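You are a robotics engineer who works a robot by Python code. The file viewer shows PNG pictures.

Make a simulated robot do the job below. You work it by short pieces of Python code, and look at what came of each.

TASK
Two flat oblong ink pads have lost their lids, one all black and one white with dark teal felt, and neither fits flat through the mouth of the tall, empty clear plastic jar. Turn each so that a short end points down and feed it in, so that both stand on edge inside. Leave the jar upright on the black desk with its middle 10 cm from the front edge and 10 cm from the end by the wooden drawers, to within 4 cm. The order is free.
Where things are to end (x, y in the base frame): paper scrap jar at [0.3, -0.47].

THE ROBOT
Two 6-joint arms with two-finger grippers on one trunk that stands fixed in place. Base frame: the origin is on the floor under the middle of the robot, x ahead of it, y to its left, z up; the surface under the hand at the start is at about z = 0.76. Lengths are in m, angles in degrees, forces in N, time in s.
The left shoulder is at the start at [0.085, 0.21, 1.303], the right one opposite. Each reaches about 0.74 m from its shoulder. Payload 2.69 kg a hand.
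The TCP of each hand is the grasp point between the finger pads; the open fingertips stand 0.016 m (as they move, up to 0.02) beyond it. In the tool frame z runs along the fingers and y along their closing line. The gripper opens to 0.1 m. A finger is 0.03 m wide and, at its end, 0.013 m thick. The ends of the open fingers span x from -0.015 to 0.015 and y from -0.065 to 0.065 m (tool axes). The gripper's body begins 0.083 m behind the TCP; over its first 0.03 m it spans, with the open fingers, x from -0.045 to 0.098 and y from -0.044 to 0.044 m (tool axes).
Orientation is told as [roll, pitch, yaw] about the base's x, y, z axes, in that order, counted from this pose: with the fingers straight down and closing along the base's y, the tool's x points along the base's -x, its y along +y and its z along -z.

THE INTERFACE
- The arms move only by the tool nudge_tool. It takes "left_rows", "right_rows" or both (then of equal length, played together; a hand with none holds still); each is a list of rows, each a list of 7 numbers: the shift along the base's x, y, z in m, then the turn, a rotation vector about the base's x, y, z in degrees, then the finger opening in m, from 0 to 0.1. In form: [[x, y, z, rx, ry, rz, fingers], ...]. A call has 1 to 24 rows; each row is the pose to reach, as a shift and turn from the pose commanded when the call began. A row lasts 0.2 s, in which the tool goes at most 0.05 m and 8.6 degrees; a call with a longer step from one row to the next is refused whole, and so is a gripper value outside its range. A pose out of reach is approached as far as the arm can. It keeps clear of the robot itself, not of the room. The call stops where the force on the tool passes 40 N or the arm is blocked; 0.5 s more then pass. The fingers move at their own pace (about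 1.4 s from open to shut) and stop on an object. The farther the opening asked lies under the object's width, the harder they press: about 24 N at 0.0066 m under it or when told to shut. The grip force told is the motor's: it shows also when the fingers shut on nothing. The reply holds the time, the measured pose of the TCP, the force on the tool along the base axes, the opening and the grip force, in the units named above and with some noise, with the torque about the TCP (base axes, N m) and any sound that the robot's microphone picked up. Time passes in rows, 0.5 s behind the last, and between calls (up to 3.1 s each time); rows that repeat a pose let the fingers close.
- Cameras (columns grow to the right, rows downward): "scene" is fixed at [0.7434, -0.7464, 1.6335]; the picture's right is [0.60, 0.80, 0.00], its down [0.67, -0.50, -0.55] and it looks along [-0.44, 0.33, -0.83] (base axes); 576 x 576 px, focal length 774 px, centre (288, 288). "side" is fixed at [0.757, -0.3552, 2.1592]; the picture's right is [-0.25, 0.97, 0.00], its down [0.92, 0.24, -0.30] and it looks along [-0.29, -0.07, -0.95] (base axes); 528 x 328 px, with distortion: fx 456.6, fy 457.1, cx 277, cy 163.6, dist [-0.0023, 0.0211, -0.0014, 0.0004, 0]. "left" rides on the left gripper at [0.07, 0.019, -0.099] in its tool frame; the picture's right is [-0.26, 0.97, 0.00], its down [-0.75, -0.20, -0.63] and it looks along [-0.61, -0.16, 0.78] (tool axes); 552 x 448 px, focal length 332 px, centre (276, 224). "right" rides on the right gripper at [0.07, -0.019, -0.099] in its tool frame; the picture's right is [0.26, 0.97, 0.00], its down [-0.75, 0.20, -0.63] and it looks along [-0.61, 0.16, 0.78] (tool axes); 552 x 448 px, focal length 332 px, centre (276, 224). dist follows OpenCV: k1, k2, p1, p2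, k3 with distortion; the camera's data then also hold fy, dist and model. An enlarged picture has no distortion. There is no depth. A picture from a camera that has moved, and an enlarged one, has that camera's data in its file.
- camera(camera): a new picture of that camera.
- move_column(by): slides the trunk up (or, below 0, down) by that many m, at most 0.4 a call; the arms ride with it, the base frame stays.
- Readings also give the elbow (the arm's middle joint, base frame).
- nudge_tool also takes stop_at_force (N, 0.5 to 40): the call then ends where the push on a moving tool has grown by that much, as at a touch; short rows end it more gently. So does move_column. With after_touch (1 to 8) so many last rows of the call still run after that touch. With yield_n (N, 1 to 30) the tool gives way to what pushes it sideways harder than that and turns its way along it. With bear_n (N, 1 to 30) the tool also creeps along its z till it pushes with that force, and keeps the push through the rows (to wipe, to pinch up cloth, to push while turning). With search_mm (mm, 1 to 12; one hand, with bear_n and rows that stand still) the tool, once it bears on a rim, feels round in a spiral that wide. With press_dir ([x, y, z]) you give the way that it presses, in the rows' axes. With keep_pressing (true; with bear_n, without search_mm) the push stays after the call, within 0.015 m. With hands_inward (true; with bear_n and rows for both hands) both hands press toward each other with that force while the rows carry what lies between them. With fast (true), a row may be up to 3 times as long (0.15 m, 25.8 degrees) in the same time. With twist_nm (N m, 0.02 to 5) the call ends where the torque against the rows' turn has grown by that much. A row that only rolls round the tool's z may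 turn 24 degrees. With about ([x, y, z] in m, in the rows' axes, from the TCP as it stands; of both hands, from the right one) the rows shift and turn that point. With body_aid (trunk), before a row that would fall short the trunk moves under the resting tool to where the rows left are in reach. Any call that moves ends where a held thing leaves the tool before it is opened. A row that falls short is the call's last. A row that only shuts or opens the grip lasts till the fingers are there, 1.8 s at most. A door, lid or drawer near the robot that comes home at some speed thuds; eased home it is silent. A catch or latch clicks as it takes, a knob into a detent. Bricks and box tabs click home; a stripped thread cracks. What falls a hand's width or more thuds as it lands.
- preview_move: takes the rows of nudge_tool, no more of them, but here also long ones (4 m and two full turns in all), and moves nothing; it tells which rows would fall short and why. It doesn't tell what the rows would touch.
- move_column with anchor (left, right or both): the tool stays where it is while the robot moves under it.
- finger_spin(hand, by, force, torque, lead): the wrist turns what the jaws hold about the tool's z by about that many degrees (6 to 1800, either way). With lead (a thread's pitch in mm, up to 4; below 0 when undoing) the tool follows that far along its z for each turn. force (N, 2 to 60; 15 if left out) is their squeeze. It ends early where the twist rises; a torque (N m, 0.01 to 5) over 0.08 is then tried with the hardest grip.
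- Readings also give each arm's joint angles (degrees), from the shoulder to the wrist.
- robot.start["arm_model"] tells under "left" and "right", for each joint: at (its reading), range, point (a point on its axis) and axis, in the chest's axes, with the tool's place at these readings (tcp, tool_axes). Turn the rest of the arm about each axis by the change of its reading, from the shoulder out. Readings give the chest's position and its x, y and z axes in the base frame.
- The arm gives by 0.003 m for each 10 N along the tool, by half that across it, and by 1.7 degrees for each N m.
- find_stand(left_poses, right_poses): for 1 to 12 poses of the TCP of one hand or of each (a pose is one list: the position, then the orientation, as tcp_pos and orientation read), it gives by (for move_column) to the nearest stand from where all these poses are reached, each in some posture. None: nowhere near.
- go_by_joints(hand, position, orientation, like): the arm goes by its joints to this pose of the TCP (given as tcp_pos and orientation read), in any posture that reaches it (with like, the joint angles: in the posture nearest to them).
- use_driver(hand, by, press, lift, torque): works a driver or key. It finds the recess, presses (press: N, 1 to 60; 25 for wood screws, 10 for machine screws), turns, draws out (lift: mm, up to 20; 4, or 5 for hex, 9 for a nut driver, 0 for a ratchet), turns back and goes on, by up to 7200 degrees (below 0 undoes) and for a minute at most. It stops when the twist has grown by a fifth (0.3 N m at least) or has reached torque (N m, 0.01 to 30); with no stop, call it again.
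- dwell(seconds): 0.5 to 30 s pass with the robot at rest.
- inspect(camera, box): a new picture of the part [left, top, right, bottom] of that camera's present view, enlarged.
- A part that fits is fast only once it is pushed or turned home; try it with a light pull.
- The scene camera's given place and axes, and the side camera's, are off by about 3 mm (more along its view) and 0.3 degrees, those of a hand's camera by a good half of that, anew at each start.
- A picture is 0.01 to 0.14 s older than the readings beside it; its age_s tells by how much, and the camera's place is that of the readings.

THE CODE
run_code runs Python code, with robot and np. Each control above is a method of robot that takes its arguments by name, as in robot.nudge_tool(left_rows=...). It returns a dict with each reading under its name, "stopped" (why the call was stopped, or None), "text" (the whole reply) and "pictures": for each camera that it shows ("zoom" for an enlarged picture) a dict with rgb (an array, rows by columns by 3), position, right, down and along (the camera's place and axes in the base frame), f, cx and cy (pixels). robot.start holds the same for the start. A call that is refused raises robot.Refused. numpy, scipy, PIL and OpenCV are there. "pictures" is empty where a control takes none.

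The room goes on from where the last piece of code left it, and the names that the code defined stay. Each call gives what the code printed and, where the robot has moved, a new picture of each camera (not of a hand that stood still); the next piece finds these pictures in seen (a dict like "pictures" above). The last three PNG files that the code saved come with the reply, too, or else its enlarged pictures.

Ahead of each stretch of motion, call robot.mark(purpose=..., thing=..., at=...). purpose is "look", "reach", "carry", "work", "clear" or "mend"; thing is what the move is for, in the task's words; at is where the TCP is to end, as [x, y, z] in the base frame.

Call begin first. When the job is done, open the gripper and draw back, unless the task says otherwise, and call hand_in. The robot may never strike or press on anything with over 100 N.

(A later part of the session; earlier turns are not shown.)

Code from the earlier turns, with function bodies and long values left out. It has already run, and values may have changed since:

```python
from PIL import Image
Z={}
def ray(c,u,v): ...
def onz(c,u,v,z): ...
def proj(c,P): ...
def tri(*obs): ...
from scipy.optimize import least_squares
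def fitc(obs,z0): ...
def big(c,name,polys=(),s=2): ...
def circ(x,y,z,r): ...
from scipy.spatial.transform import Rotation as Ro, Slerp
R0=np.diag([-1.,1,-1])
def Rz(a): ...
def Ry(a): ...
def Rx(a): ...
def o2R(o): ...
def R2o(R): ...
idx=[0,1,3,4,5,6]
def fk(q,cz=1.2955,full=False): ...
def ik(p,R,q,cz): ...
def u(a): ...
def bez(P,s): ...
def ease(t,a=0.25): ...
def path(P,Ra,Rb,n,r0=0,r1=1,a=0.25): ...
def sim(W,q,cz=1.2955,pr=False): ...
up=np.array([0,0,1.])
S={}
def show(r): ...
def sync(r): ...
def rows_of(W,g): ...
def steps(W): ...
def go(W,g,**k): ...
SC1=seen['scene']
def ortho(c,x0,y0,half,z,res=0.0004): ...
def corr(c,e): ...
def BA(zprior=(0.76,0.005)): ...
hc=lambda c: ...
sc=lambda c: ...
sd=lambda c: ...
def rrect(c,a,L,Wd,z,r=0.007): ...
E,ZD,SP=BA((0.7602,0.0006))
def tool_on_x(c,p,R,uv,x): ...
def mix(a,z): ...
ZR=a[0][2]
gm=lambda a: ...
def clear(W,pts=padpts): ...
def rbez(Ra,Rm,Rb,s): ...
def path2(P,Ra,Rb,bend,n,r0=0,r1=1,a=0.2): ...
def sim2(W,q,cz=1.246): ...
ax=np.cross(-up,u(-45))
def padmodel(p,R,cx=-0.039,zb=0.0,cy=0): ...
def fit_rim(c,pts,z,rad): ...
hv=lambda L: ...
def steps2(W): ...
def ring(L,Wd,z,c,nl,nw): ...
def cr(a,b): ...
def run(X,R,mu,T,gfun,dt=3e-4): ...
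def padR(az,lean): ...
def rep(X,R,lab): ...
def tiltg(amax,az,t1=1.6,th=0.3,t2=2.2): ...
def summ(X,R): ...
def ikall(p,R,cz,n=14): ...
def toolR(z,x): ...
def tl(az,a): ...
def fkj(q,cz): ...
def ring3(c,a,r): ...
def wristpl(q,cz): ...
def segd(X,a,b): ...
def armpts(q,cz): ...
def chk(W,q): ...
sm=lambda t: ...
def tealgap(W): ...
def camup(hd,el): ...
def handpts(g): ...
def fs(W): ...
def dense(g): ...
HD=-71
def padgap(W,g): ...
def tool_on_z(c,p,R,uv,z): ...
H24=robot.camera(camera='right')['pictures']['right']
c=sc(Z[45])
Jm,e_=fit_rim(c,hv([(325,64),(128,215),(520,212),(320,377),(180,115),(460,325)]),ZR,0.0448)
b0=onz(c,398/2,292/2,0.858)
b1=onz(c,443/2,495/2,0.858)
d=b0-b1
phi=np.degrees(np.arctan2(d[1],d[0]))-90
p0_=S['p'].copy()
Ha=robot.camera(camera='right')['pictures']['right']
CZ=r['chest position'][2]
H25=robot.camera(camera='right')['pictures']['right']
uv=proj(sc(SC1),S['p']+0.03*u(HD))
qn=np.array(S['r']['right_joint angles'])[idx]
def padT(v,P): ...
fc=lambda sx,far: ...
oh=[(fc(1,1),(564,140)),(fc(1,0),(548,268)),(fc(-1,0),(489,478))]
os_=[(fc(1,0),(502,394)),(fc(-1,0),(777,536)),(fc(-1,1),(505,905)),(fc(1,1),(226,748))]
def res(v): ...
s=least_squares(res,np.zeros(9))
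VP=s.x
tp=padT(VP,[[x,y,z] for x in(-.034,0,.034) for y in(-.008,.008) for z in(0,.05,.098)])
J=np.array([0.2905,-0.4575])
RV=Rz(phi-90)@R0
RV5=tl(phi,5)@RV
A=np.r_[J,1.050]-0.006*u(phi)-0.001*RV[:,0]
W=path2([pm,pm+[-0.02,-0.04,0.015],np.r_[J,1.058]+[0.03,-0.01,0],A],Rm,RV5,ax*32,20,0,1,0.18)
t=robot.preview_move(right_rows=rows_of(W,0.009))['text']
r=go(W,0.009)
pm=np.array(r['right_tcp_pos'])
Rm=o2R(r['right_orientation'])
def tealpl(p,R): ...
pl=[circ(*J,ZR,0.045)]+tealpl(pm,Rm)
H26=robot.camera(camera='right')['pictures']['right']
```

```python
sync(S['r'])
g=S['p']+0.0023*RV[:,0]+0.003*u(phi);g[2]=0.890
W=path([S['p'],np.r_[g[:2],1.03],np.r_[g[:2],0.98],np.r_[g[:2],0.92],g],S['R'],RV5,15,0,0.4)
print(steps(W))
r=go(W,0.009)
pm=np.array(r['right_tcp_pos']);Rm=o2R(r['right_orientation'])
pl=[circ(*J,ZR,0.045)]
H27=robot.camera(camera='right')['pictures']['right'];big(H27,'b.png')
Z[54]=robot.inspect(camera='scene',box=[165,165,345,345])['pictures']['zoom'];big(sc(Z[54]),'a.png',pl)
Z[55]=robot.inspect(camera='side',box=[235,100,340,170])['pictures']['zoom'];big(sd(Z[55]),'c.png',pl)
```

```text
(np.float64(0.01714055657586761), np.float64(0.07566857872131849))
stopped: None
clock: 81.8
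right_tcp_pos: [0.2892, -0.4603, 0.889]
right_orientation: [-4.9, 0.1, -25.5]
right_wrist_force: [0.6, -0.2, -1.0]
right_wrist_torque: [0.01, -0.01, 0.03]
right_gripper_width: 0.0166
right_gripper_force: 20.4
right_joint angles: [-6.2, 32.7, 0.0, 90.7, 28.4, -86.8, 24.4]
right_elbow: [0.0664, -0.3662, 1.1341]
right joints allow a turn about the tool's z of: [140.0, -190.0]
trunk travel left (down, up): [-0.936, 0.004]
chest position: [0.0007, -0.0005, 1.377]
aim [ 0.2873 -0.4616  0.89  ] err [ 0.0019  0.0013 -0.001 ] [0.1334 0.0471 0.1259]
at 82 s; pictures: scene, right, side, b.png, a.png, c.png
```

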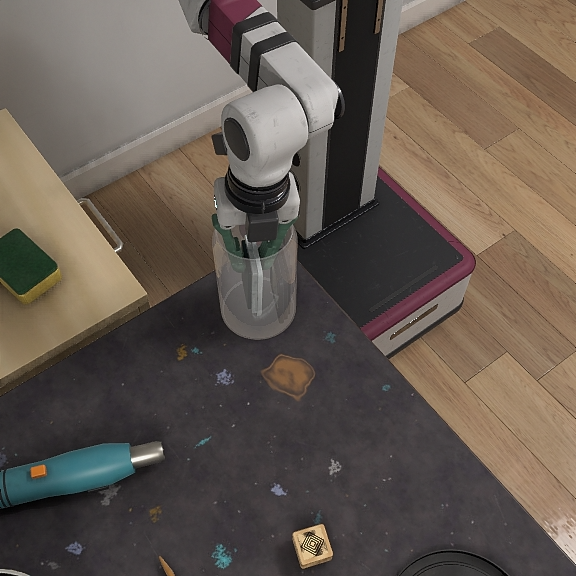

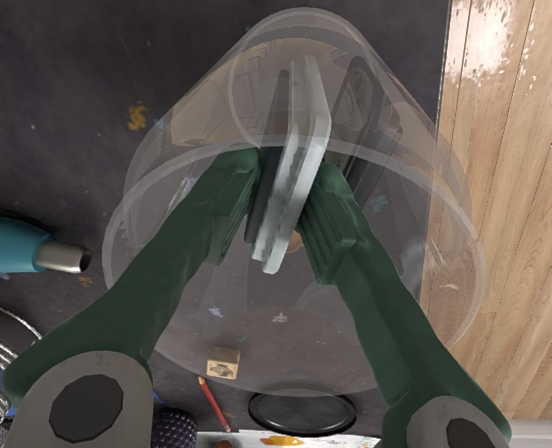

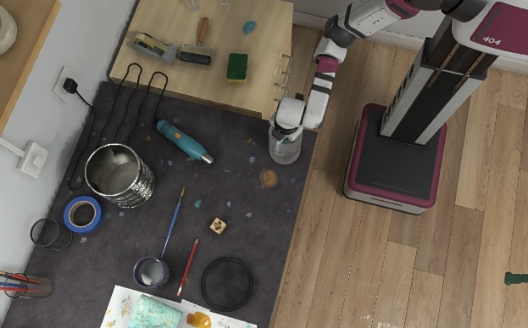

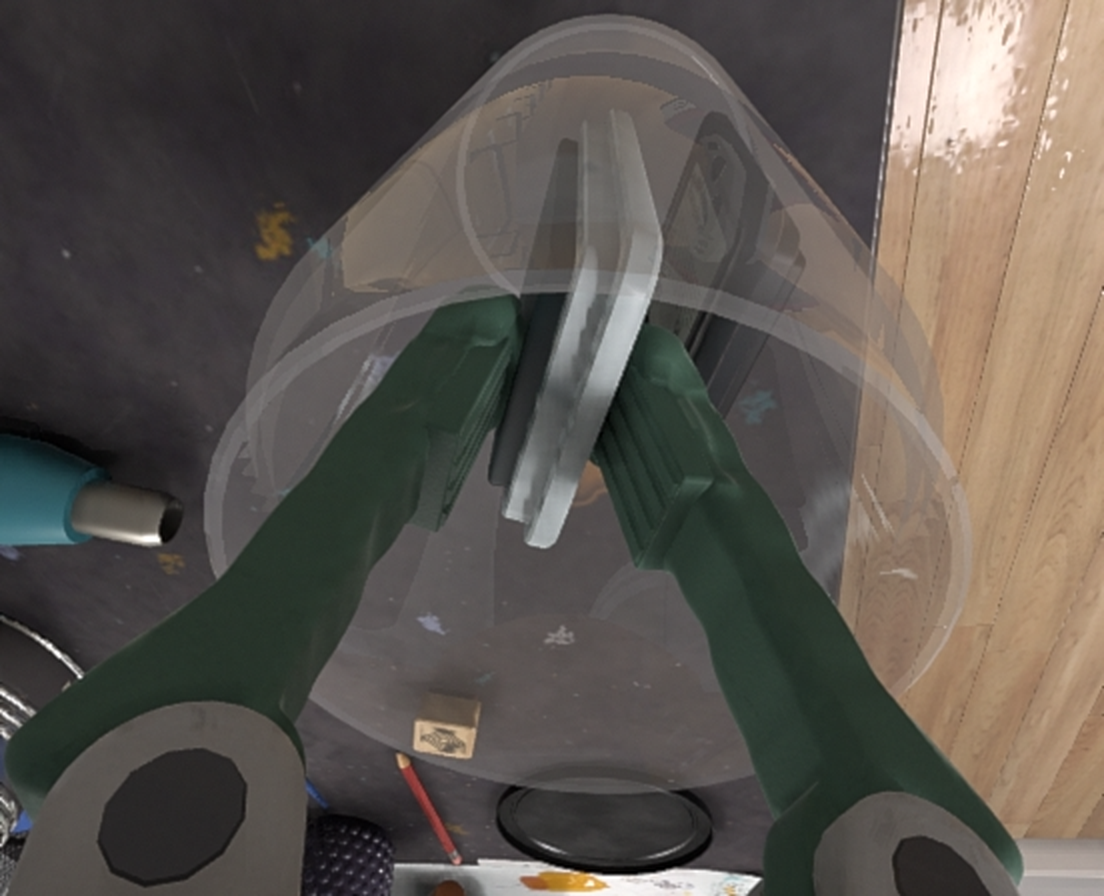

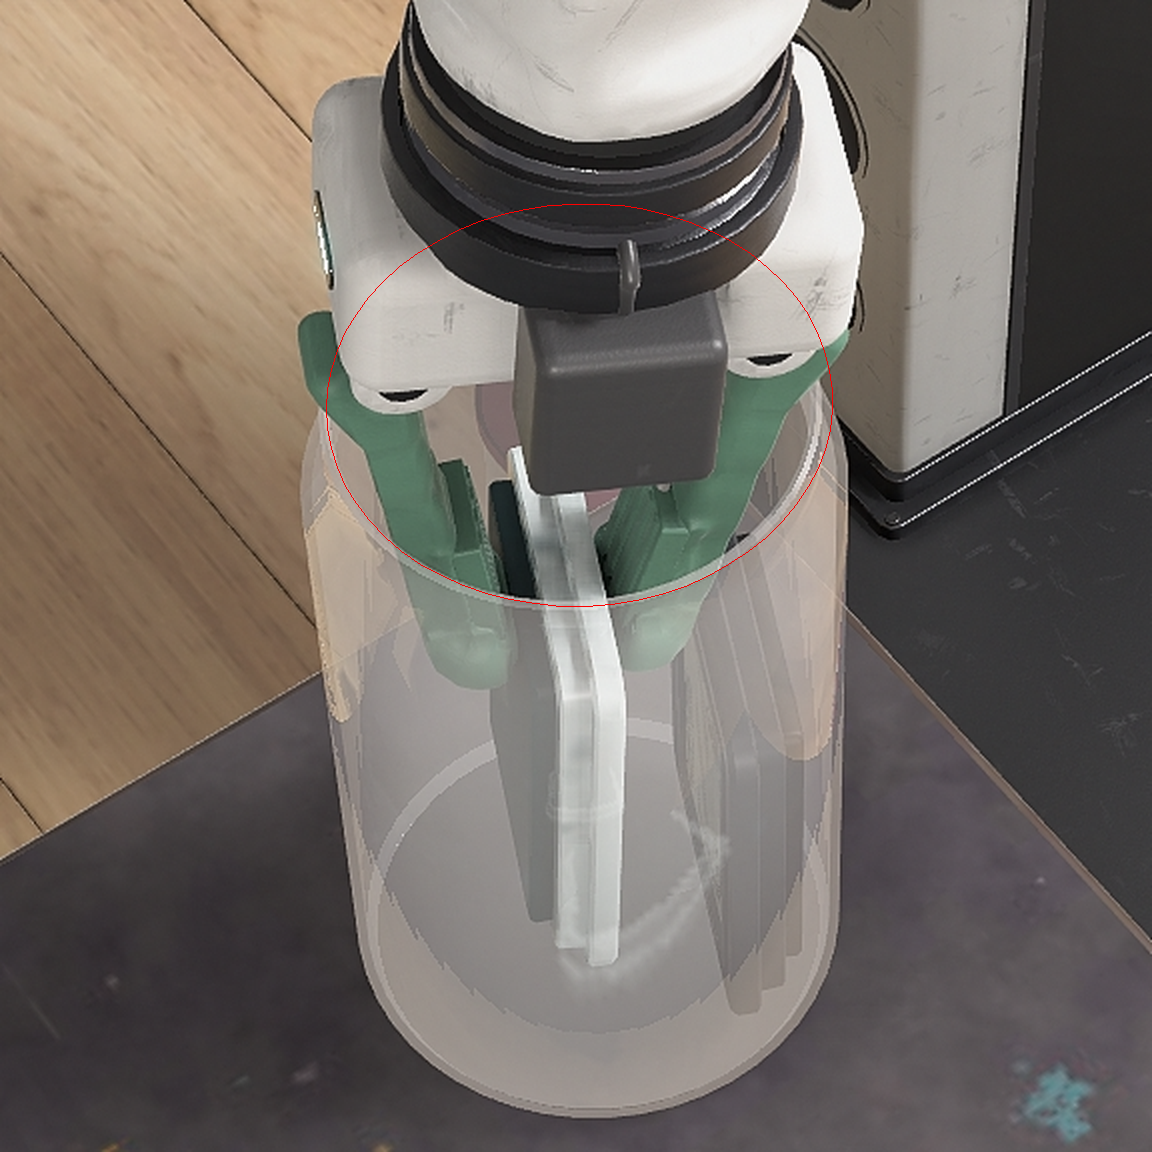

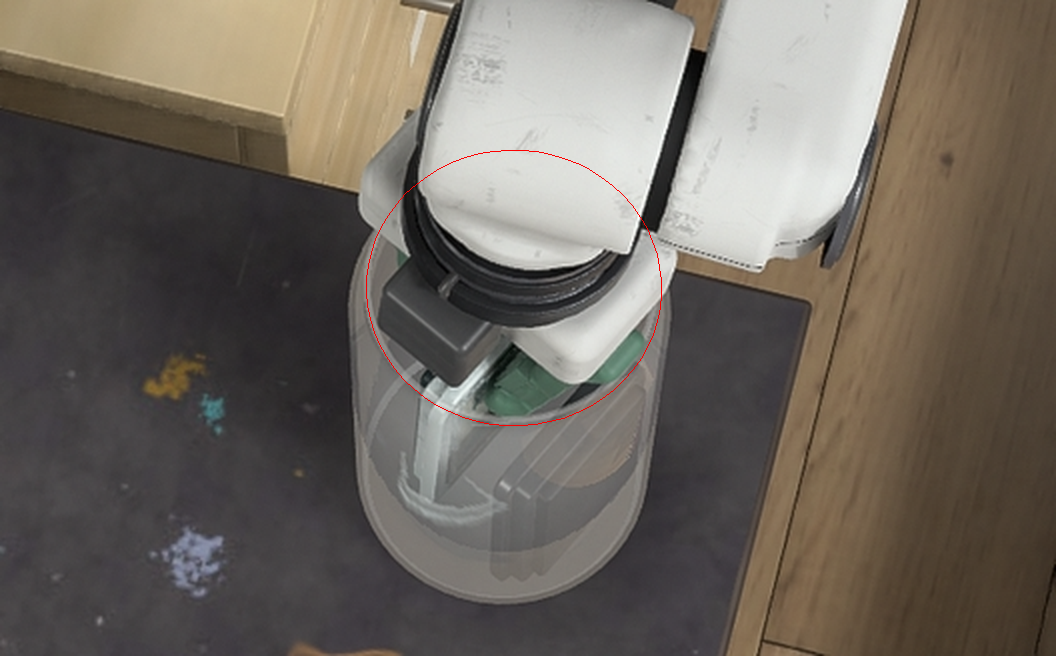

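```python
rimH=hv([(204,510),(245,400),(350,317),(560,269),(700,287),(850,350),(940,445),(972,560),(940,655),(600,793),(450,770),(350,722)])
s=least_squares(lambda p:[np.hypot(*(onz(H27,a,b,p[2])[:2]-p[:2]))-0.0448 for a,b in rimH],np.r_[J,ZR]);rt=Rm.T@(s.x-pm);print('rim',s.x,np.abs(s.fun).max(),'in tool',rt)
print('left outer',[tool_on_x(H27,pm,Rm,(a/2,b/2),0.012) for a,b in [(440,310),(330,445),(215,585),(100,665),(12,740)]])
print('right outer',[tool_on_x(H27,pm,Rm,(a/2,b/2),0.012) for a,b in [(680,350),(770,510),(850,650),(930,725),(1010,820)]])
print('pad corners',tool_on_x(H27,pm,Rm,(462/2,433/2),0.0115),tool_on_x(H27,pm,Rm,(680/2,482/2),0.0115))
rimS=hv([(322,410),(824,400),(575,608),(420,575),(760,545)])
Js=fit_rim(sc(Z[54]),rimS,s.x[2],0.0448)[0]
h1=tool_on_x(sc(Z[54]),pm,Rm,(402/2,384/2),-0.015);h2=tool_on_x(sc(Z[54]),pm,Rm,(767/2,349/2),-0.015)
print('scene rim in tool',Rm.T@(np.r_[Js,s.x[2]]-pm),'hubs',h1,h2)
print('scene outer',[tool_on_x(sc(Z[54]),pm,Rm,(a/2,b/2),-0.012) for a,b in [(368,465),(405,570),(785,425),(725,545)]])
```

```text
rim [ 0.2857 -0.4545  0.9376] 0.0007120578238731523 in tool [ 0.0058 -0.0004 -0.0488]
left outer [array([ 0.012 , -0.0254,  0.0085]), array([ 0.012 , -0.0341, -0.033 ]), array([ 0.012 , -0.0392, -0.0569]), array([ 0.012 , -0.0449, -0.0668]), array([ 0.012 , -0.0477, -0.0738])]
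right outer [array([0.012 , 0.0216, 0.0151]), array([ 0.012 ,  0.029 , -0.0283]), array([ 0.012 ,  0.0331, -0.0517]), array([ 0.012 ,  0.0399, -0.0604]), array([ 0.012 ,  0.0445, -0.0701])]
pad corners [ 0.0115 -0.0178 -0.0244] [ 0.0115  0.0153 -0.0254]
scene rim in tool [-0.0025 -0.0026 -0.0486] hubs [-0.015  -0.0357 -0.0751] [-0.015   0.0279 -0.0749]
scene outer [array([-0.012 , -0.0406, -0.0495]), array([-0.012 , -0.0334, -0.0173]), array([-0.012 ,  0.0339, -0.0489]), array([-0.012 ,  0.0257, -0.0146])]
at 82 s; pictures: none, as the robot has not moved
```

```python
p0_=S['p'].copy();g=p0_-0.010*up+0.001*RV[:,0]+0.0003*u(phi)
W=[(p0_+(g-p0_)*a,RV5) for a in(0.25,0.7,1,1,1)]
r=go(W,[0.009]*4+[0.022])
H28=robot.camera(camera='right')['pictures']['right'];big(H28,'b.png')
Z[56]=robot.inspect(camera='scene',box=[165,165,345,345])['pictures']['zoom'];big(sc(Z[56]),'a.png',pl)
```

```text
stopped: None
clock: 83.3
right_tcp_pos: [0.2862, -0.4616, 0.8791]
right_orientation: [-4.8, 0.2, -25.6]
right_wrist_force: [-0.1, 0.7, 0.5]
right_mean force: [0.33, -0.56, -0.42]
right_wrist_torque: [-0.01, 0.04, 0.02]
right_gripper_width: 0.0217
right_gripper_force: 0.0
right_joint angles: [-5.9, 31.7, 0.0, 88.4, 27.5, -85.1, 23.4]
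right_elbow: [0.066, -0.3664, 1.1325]
right joints allow a turn about the tool's z of: [140.0, -190.0]
trunk travel left (down, up): [-0.936, 0.004]
chest position: [0.0006, -0.0005, 1.377]
aim [ 0.2866 -0.4609  0.88  ] err [-0.0004 -0.0007 -0.0009] [0.2668 0.0939 0.0257]
at 84 s; pictures: scene, right, side, b.png, a.png
```

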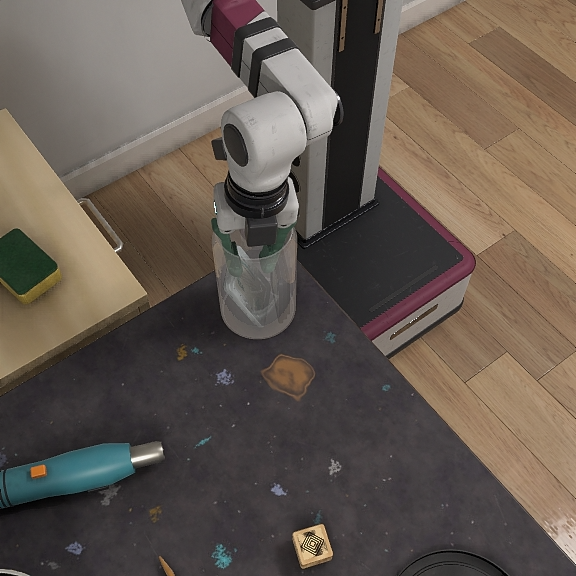

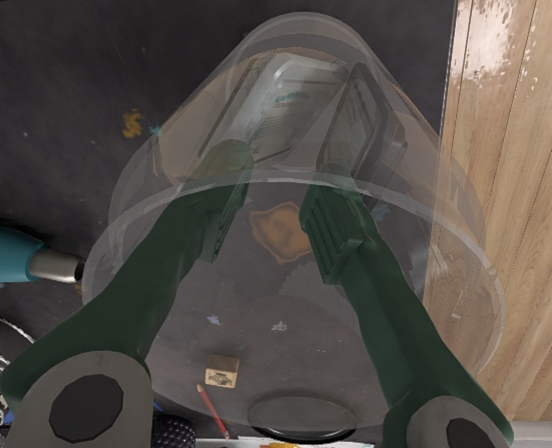

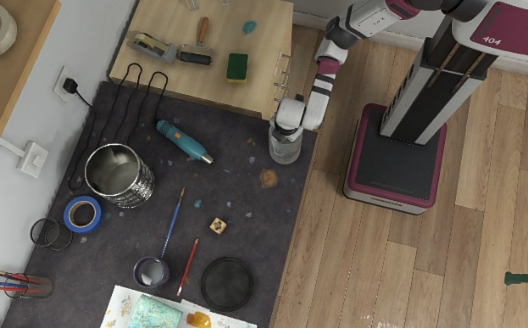

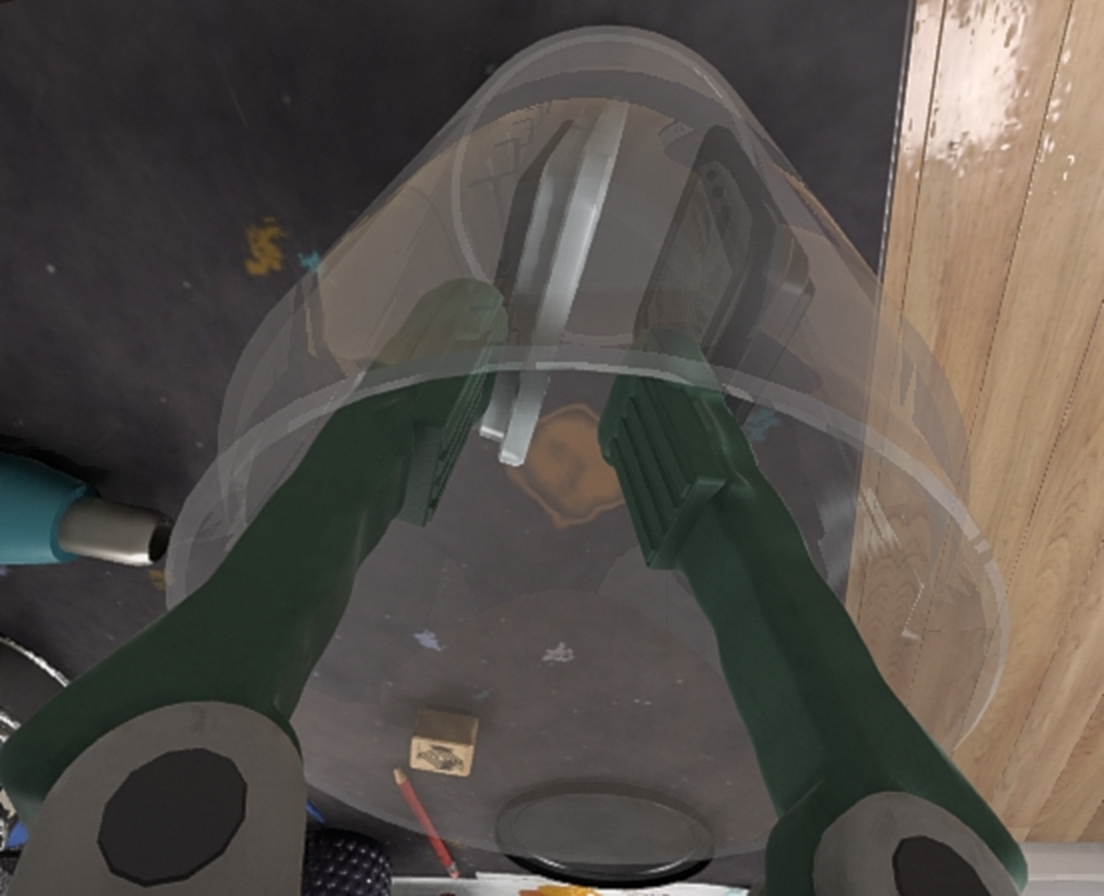

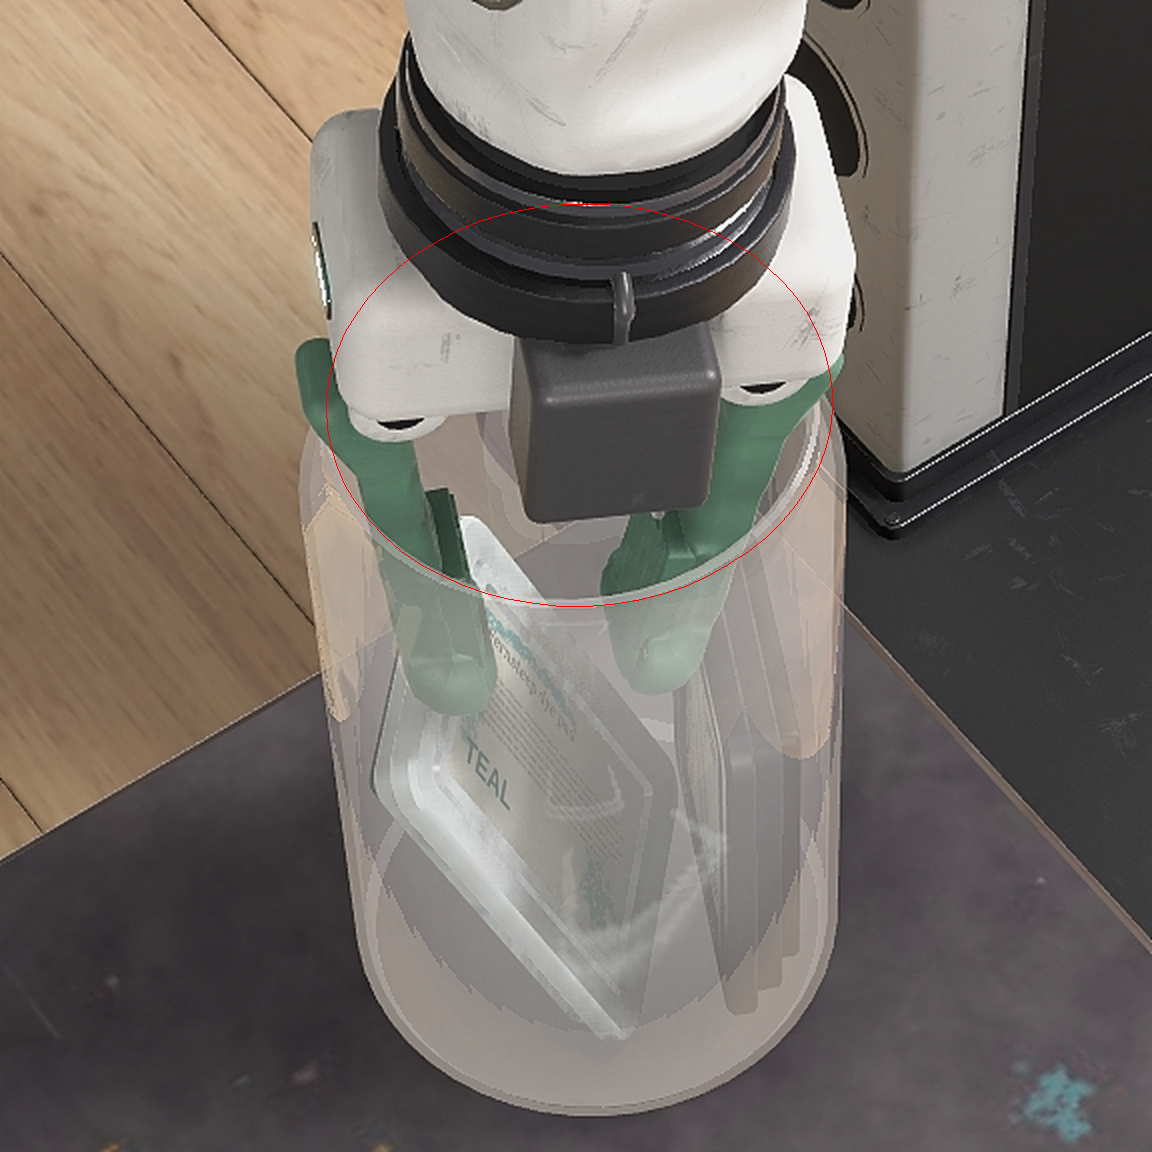

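```python
H29=robot.camera(camera='right')['pictures']['right']
Z[57]=robot.inspect(camera='right',box=[150,5,430,230])['pictures']['zoom'];big(Z[57],'b.png')
Z[58]=robot.inspect(camera='scene',box=[195,220,320,345])['pictures']['zoom'];big(sc(Z[58]),'a.png')
Z[59]=robot.inspect(camera='side',box=[245,115,330,170])['pictures']['zoom'];big(sd(Z[59]),'c.png')
```

```text
at 84 s; pictures: b.png, a.png, c.png
```

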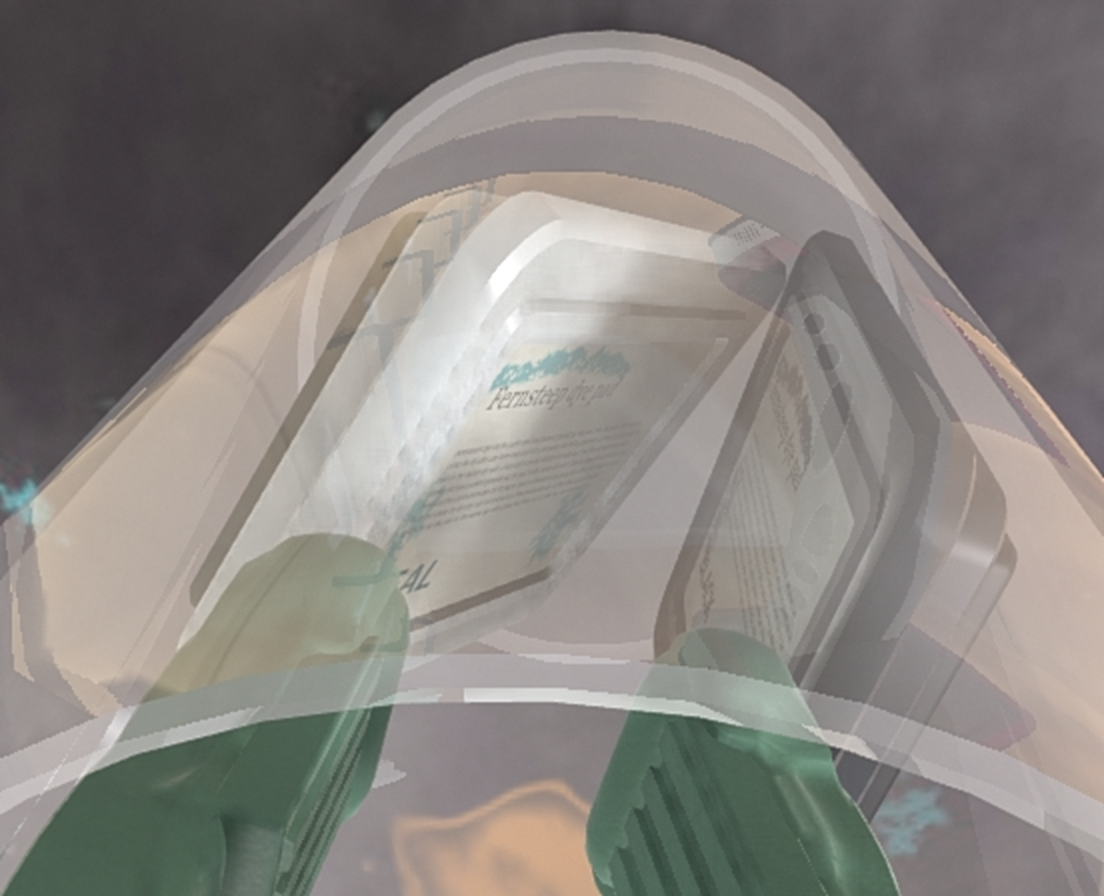

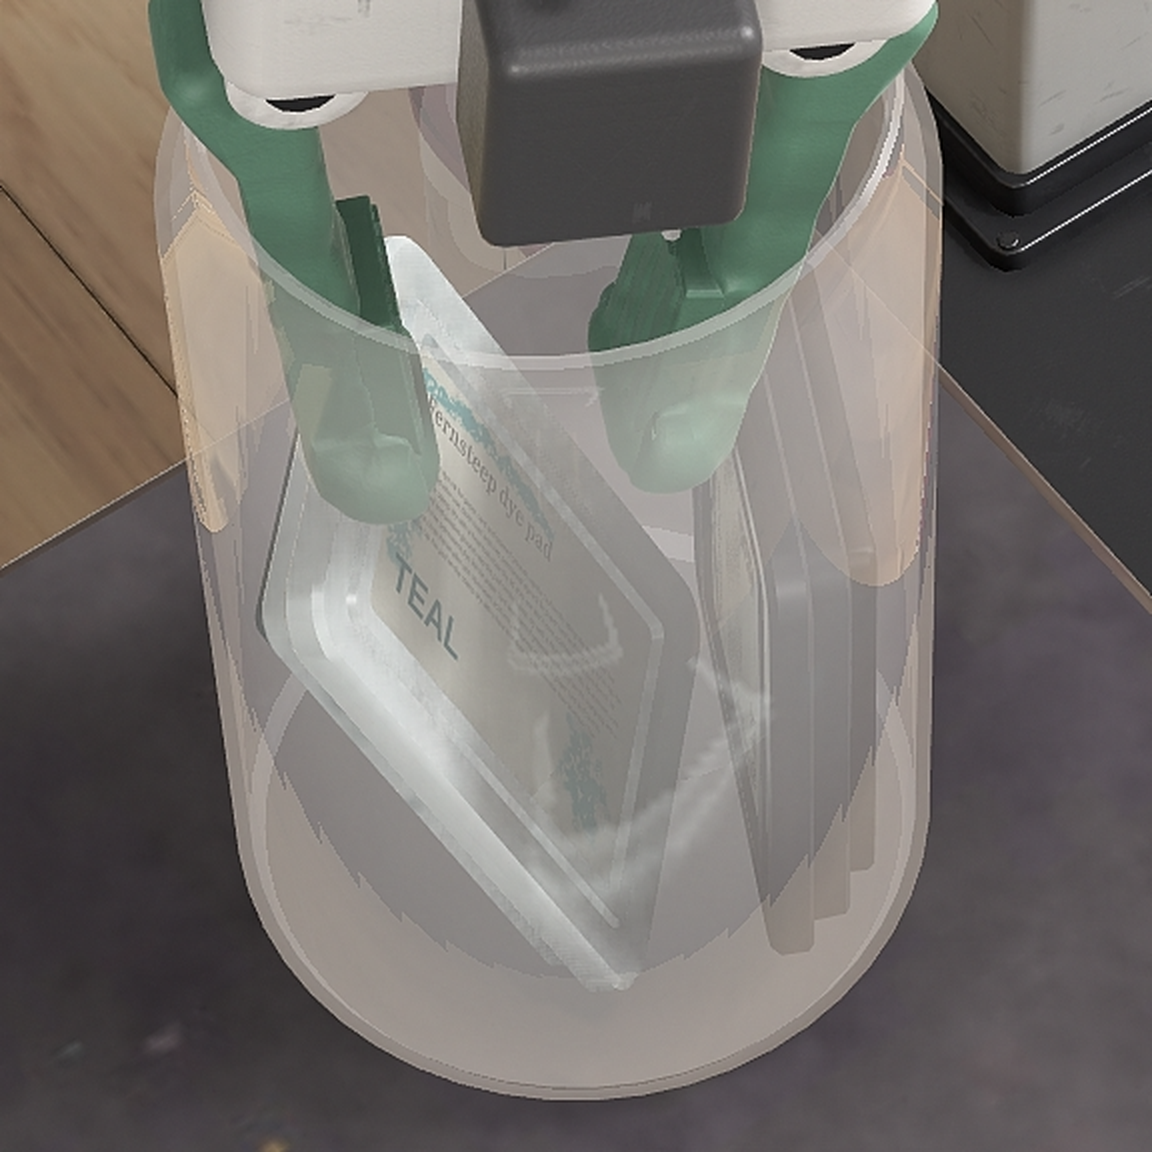

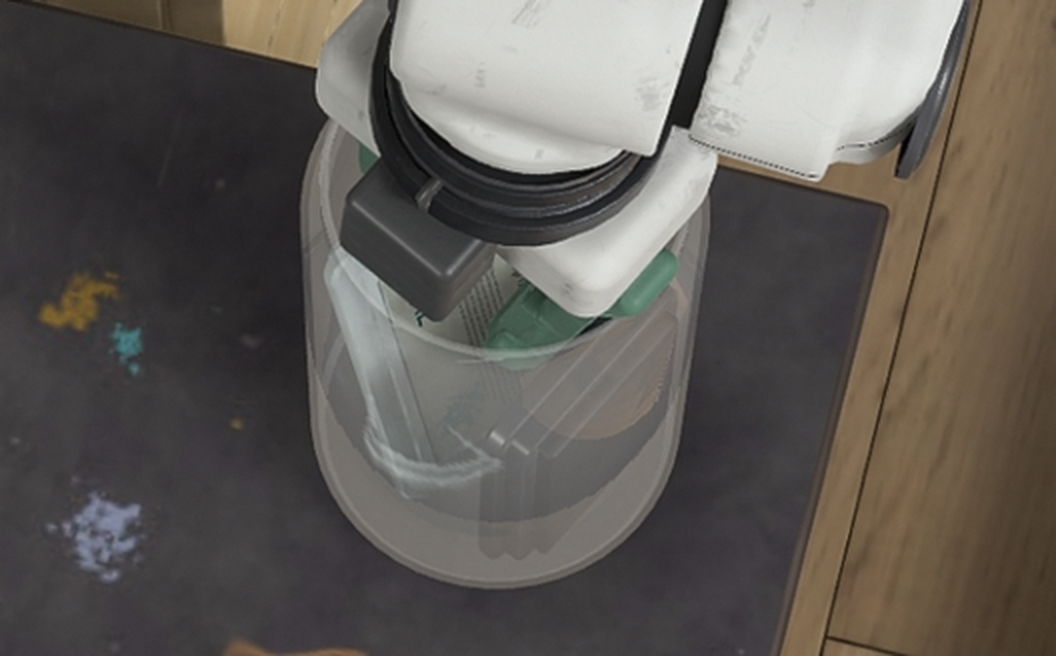

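```python
C=[]
for a,b in [((428,340),(517,303)),((658,632),(754,314)),((615,925),(552,572))]:
    X,e=tri((sc(Z[58]),a[0]/2,a[1]/2),(hc(Z[57]),b[0]/2,b[1]/2));print(X,e);C.append(X)
d=C[0]-C[1];w=C[2]-C[1];print('len',np.linalg.norm(d),np.linalg.norm(w),'lean',np.degrees(np.arctan2(np.hypot(*d[:2]),d[2])),'az',np.degrees(np.arctan2(d[1],d[0])),'width az',np.degrees(np.arctan2(w[1],w[0])))
X,e=tri((sc(Z[58]),400/2,240/2),(hc(Z[57]),545/2,225/2));print('top corner',X,e)
```

```text
[ 0.2546 -0.46    0.8386] [0.0017 0.0017]
[ 0.2766 -0.4355  0.7711] [0.0011 0.0011]
[ 0.3132 -0.4705  0.7719] [0. 0.]
len 0.07506670010705031 0.050524096115316726 lean 26.02459908875251 az -131.992549240573 width az -43.72558901939212
top corner [ 0.2454 -0.4563  0.8488] [0.0005 0.0005]
at 84 s; pictures: none, as the robot has not moved
```

```python
p0_=S['p'].copy();az_=-RV5[:,2];e=p0_+0.15*az_
robot.mark(purpose='clear',thing='clear plastic jar',at=[float(x) for x in e])
W=path([p0_,e],RV5,RV5,13)
gs=[0.022 if p[2]<0.965 else 0.1 for p,R in W];print(steps(W),gs)
t=robot.preview_move(right_rows=rows_of(W,gs))['text'];print(t);assert t.startswith('every')
r=go(W,gs)
Z[60]=robot.inspect(camera='scene',box=[180,190,335,345])['pictures']['zoom'];big(sc(Z[60]),'a.png')
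Z[61]=robot.inspect(camera='right',box=[190,0,430,195])['pictures']['zoom'];big(Z[61],'b.png')
Z[62]=robot.inspect(camera='side',box=[245,112,330,170])['pictures']['zoom'];big(sd(Z[62]),'c.png')
```

```text
(np.float64(0.015384615384615436), np.float64(1.7113129966308485e-15)) [0.022, 0.022, 0.022, 0.022, 0.022, 0.022, 0.022, 0.1, 0.1, 0.1, 0.1, 0.1, 0.1]
every row is in reach
stopped: None
clock: 86.5
right_tcp_pos: [0.2922, -0.4501, 1.0291]
right_orientation: [-4.7, 0.3, -25.6]
right_wrist_force: [-0.4, -0.3, -0.3]
right_wrist_torque: [-0.01, -0.02, -0.01]
right_gripper_width: 0.0996
right_gripper_force: 0.1
right_joint angles: [-10.4, 55.7, 0.0, 120.9, 52.4, -101.5, 47.4]
right_elbow: [0.0532, -0.4472, 1.2172]
right joints allow a turn about the tool's z of: [120.0, -220.0]
trunk travel left (down, up): [-0.936, 0.004]
chest position: [-0.0006, -0.0006, 1.3772]
aim [ 0.2922 -0.4491  1.0294] err [-0.     -0.001  -0.0003] [0.4002 0.1408 0.0252]
at 87 s; pictures: scene, right, side, a.png, b.png, c.png
```

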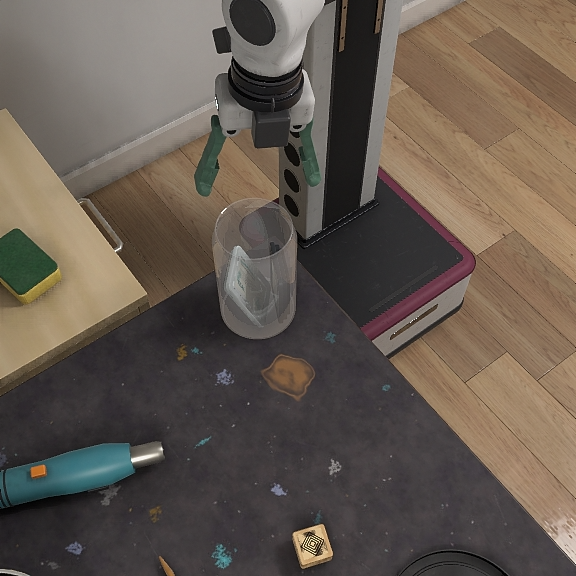

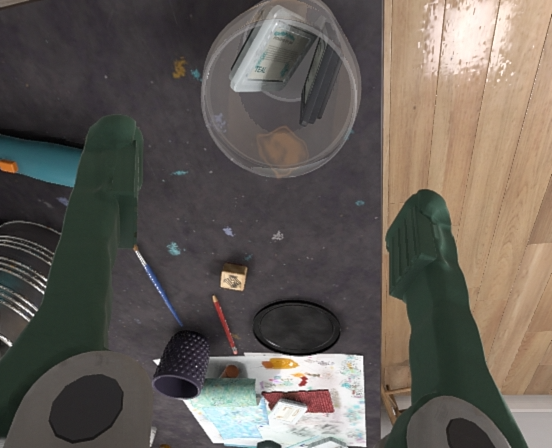

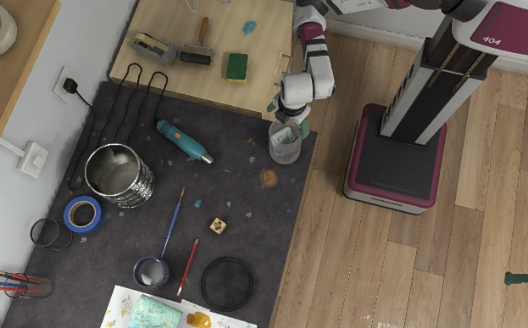

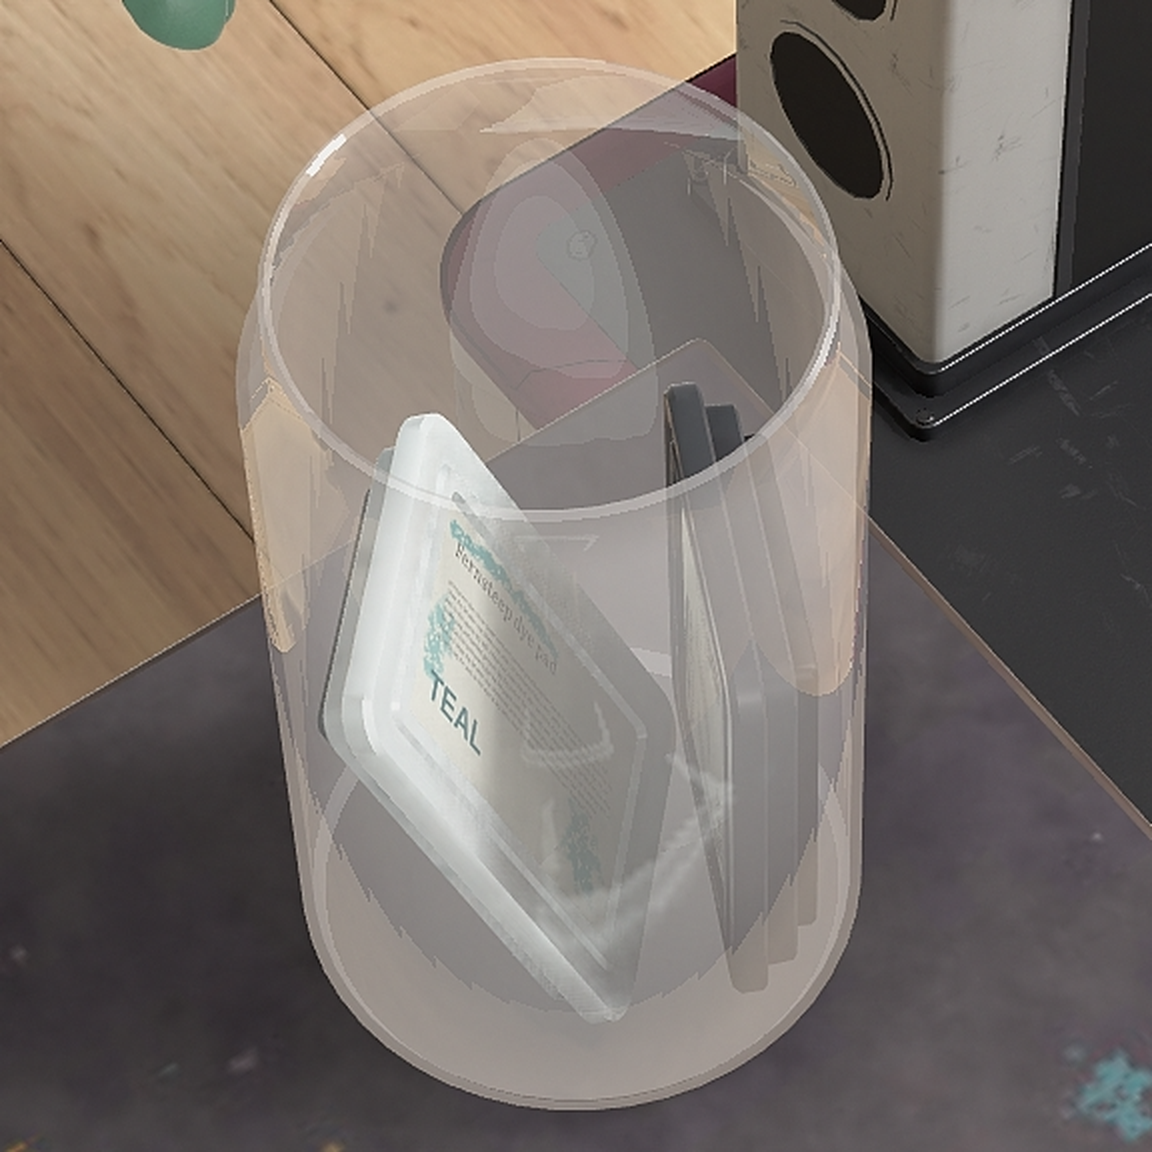

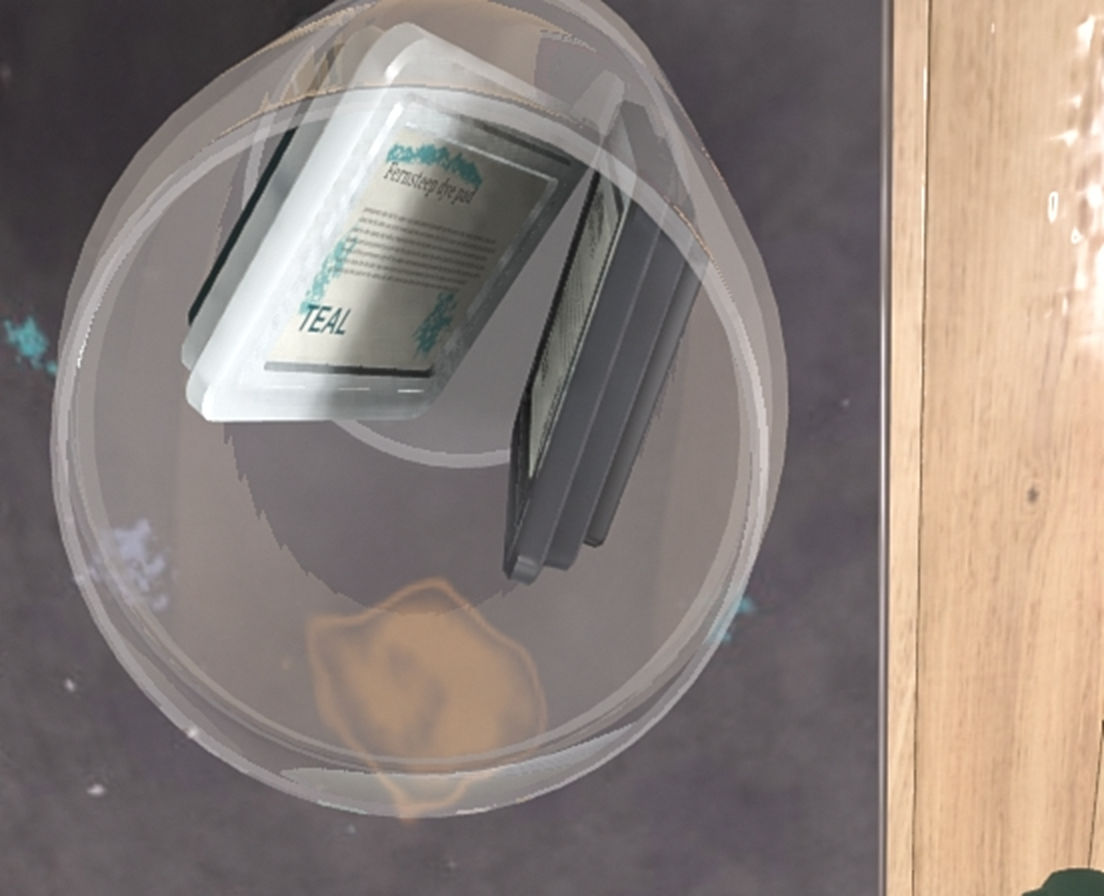

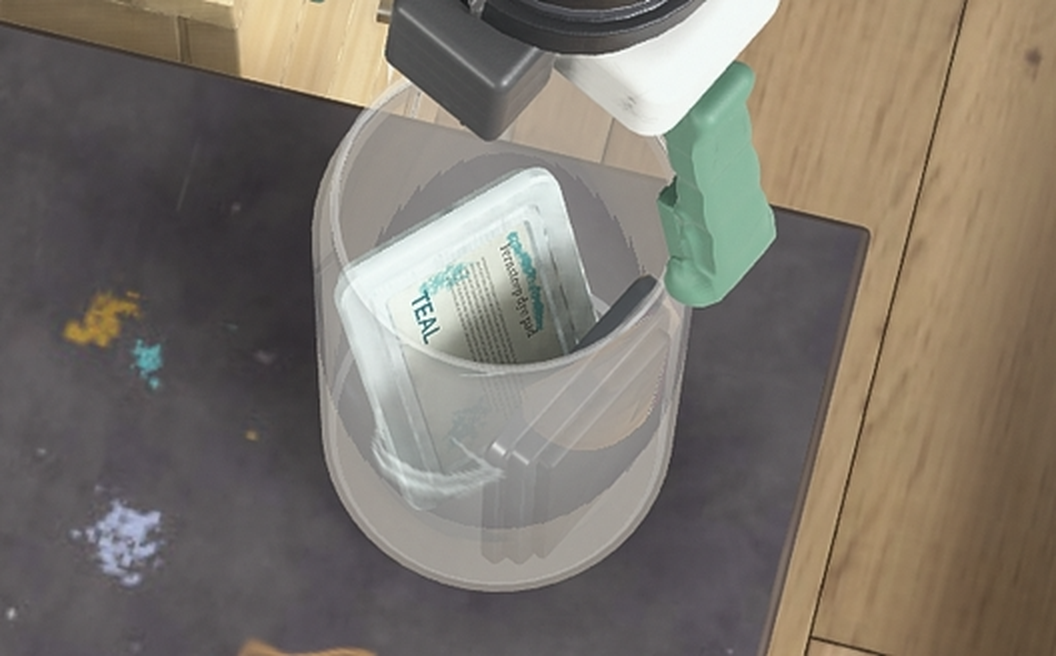

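```python
c=sc(Z[60])
top=fit_rim(c,hv([(555,56),(257,290),(842,285),(545,522)]),ZR,0.0448);base=fit_rim(c,hv([(580,1110),(430,1072),(740,1066)]),ZD+0.001,0.0485)
print('rim',top,'base',base,'off target',np.linalg.norm(top[0]-[0.3,-0.47]))
print('old teal marks in new picture',proj(c,np.array(C))*2)
now=robot.camera(camera='side')['pictures']['side']['rgb'];st=robot.start['pictures']['side']['rgb']
Image.fromarray(np.hstack([st[:,:330],now[:,:330]])).resize((1650,820),Image.LANCZOS).save('a.png')
```

```text
rim (array([ 0.29  , -0.4594]), np.float64(3.7277028056934e-05)) base (array([ 0.2892, -0.4588]), np.float64(4.296279180314444e-05)) off target 0.014517294622951257
old teal marks in new picture [[446.9163 498.0705]
 [648.027  730.5843]
 [607.2334 968.8415]]
at 87 s; pictures: a.png
```

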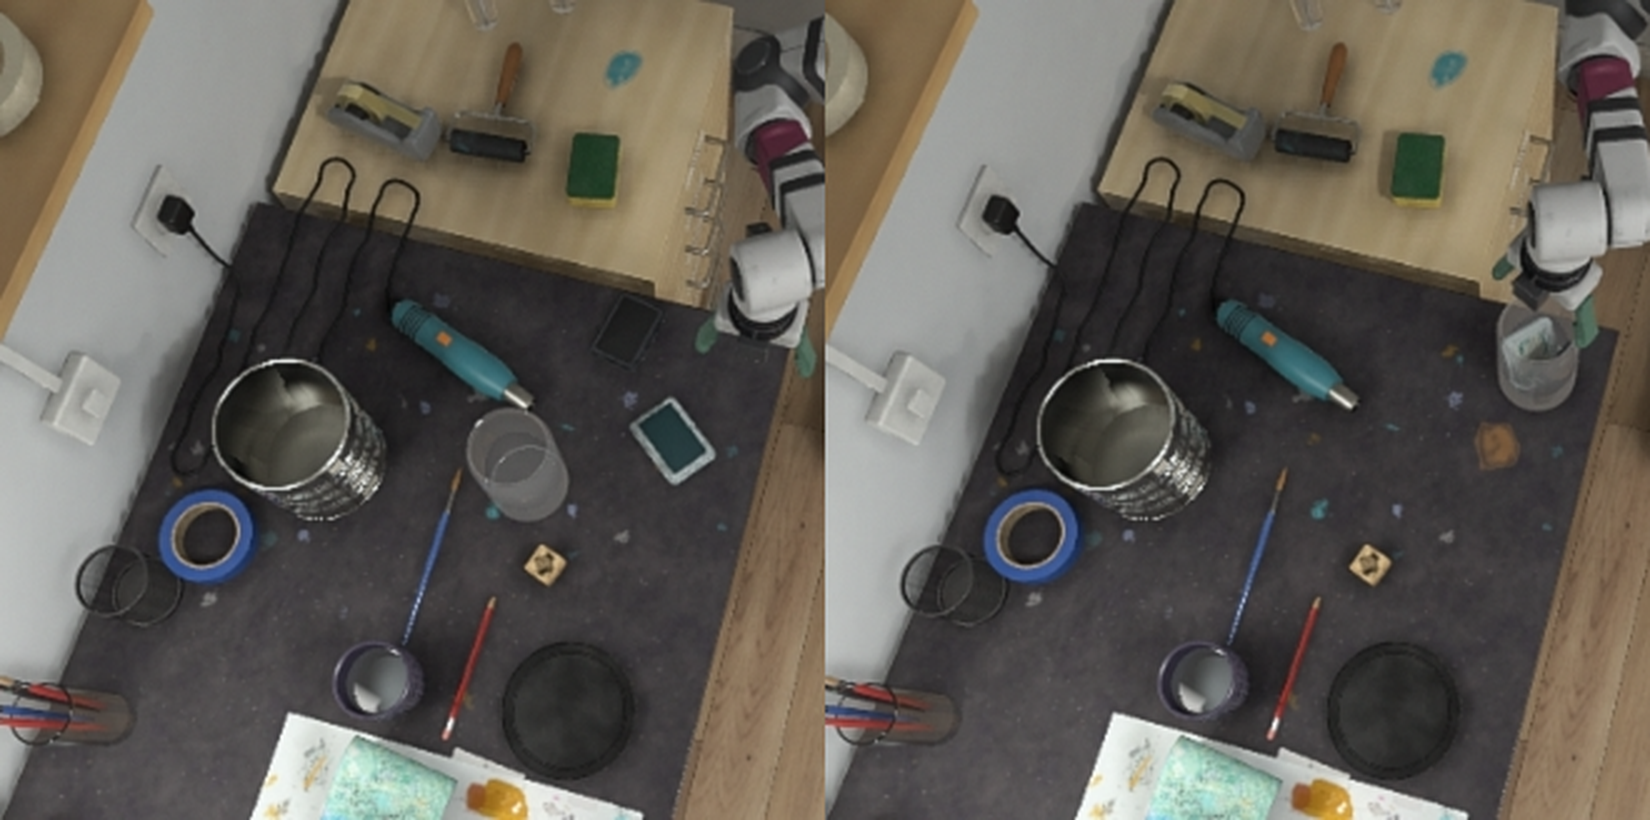

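Request:
hand_in()

```text
Handed in.
```

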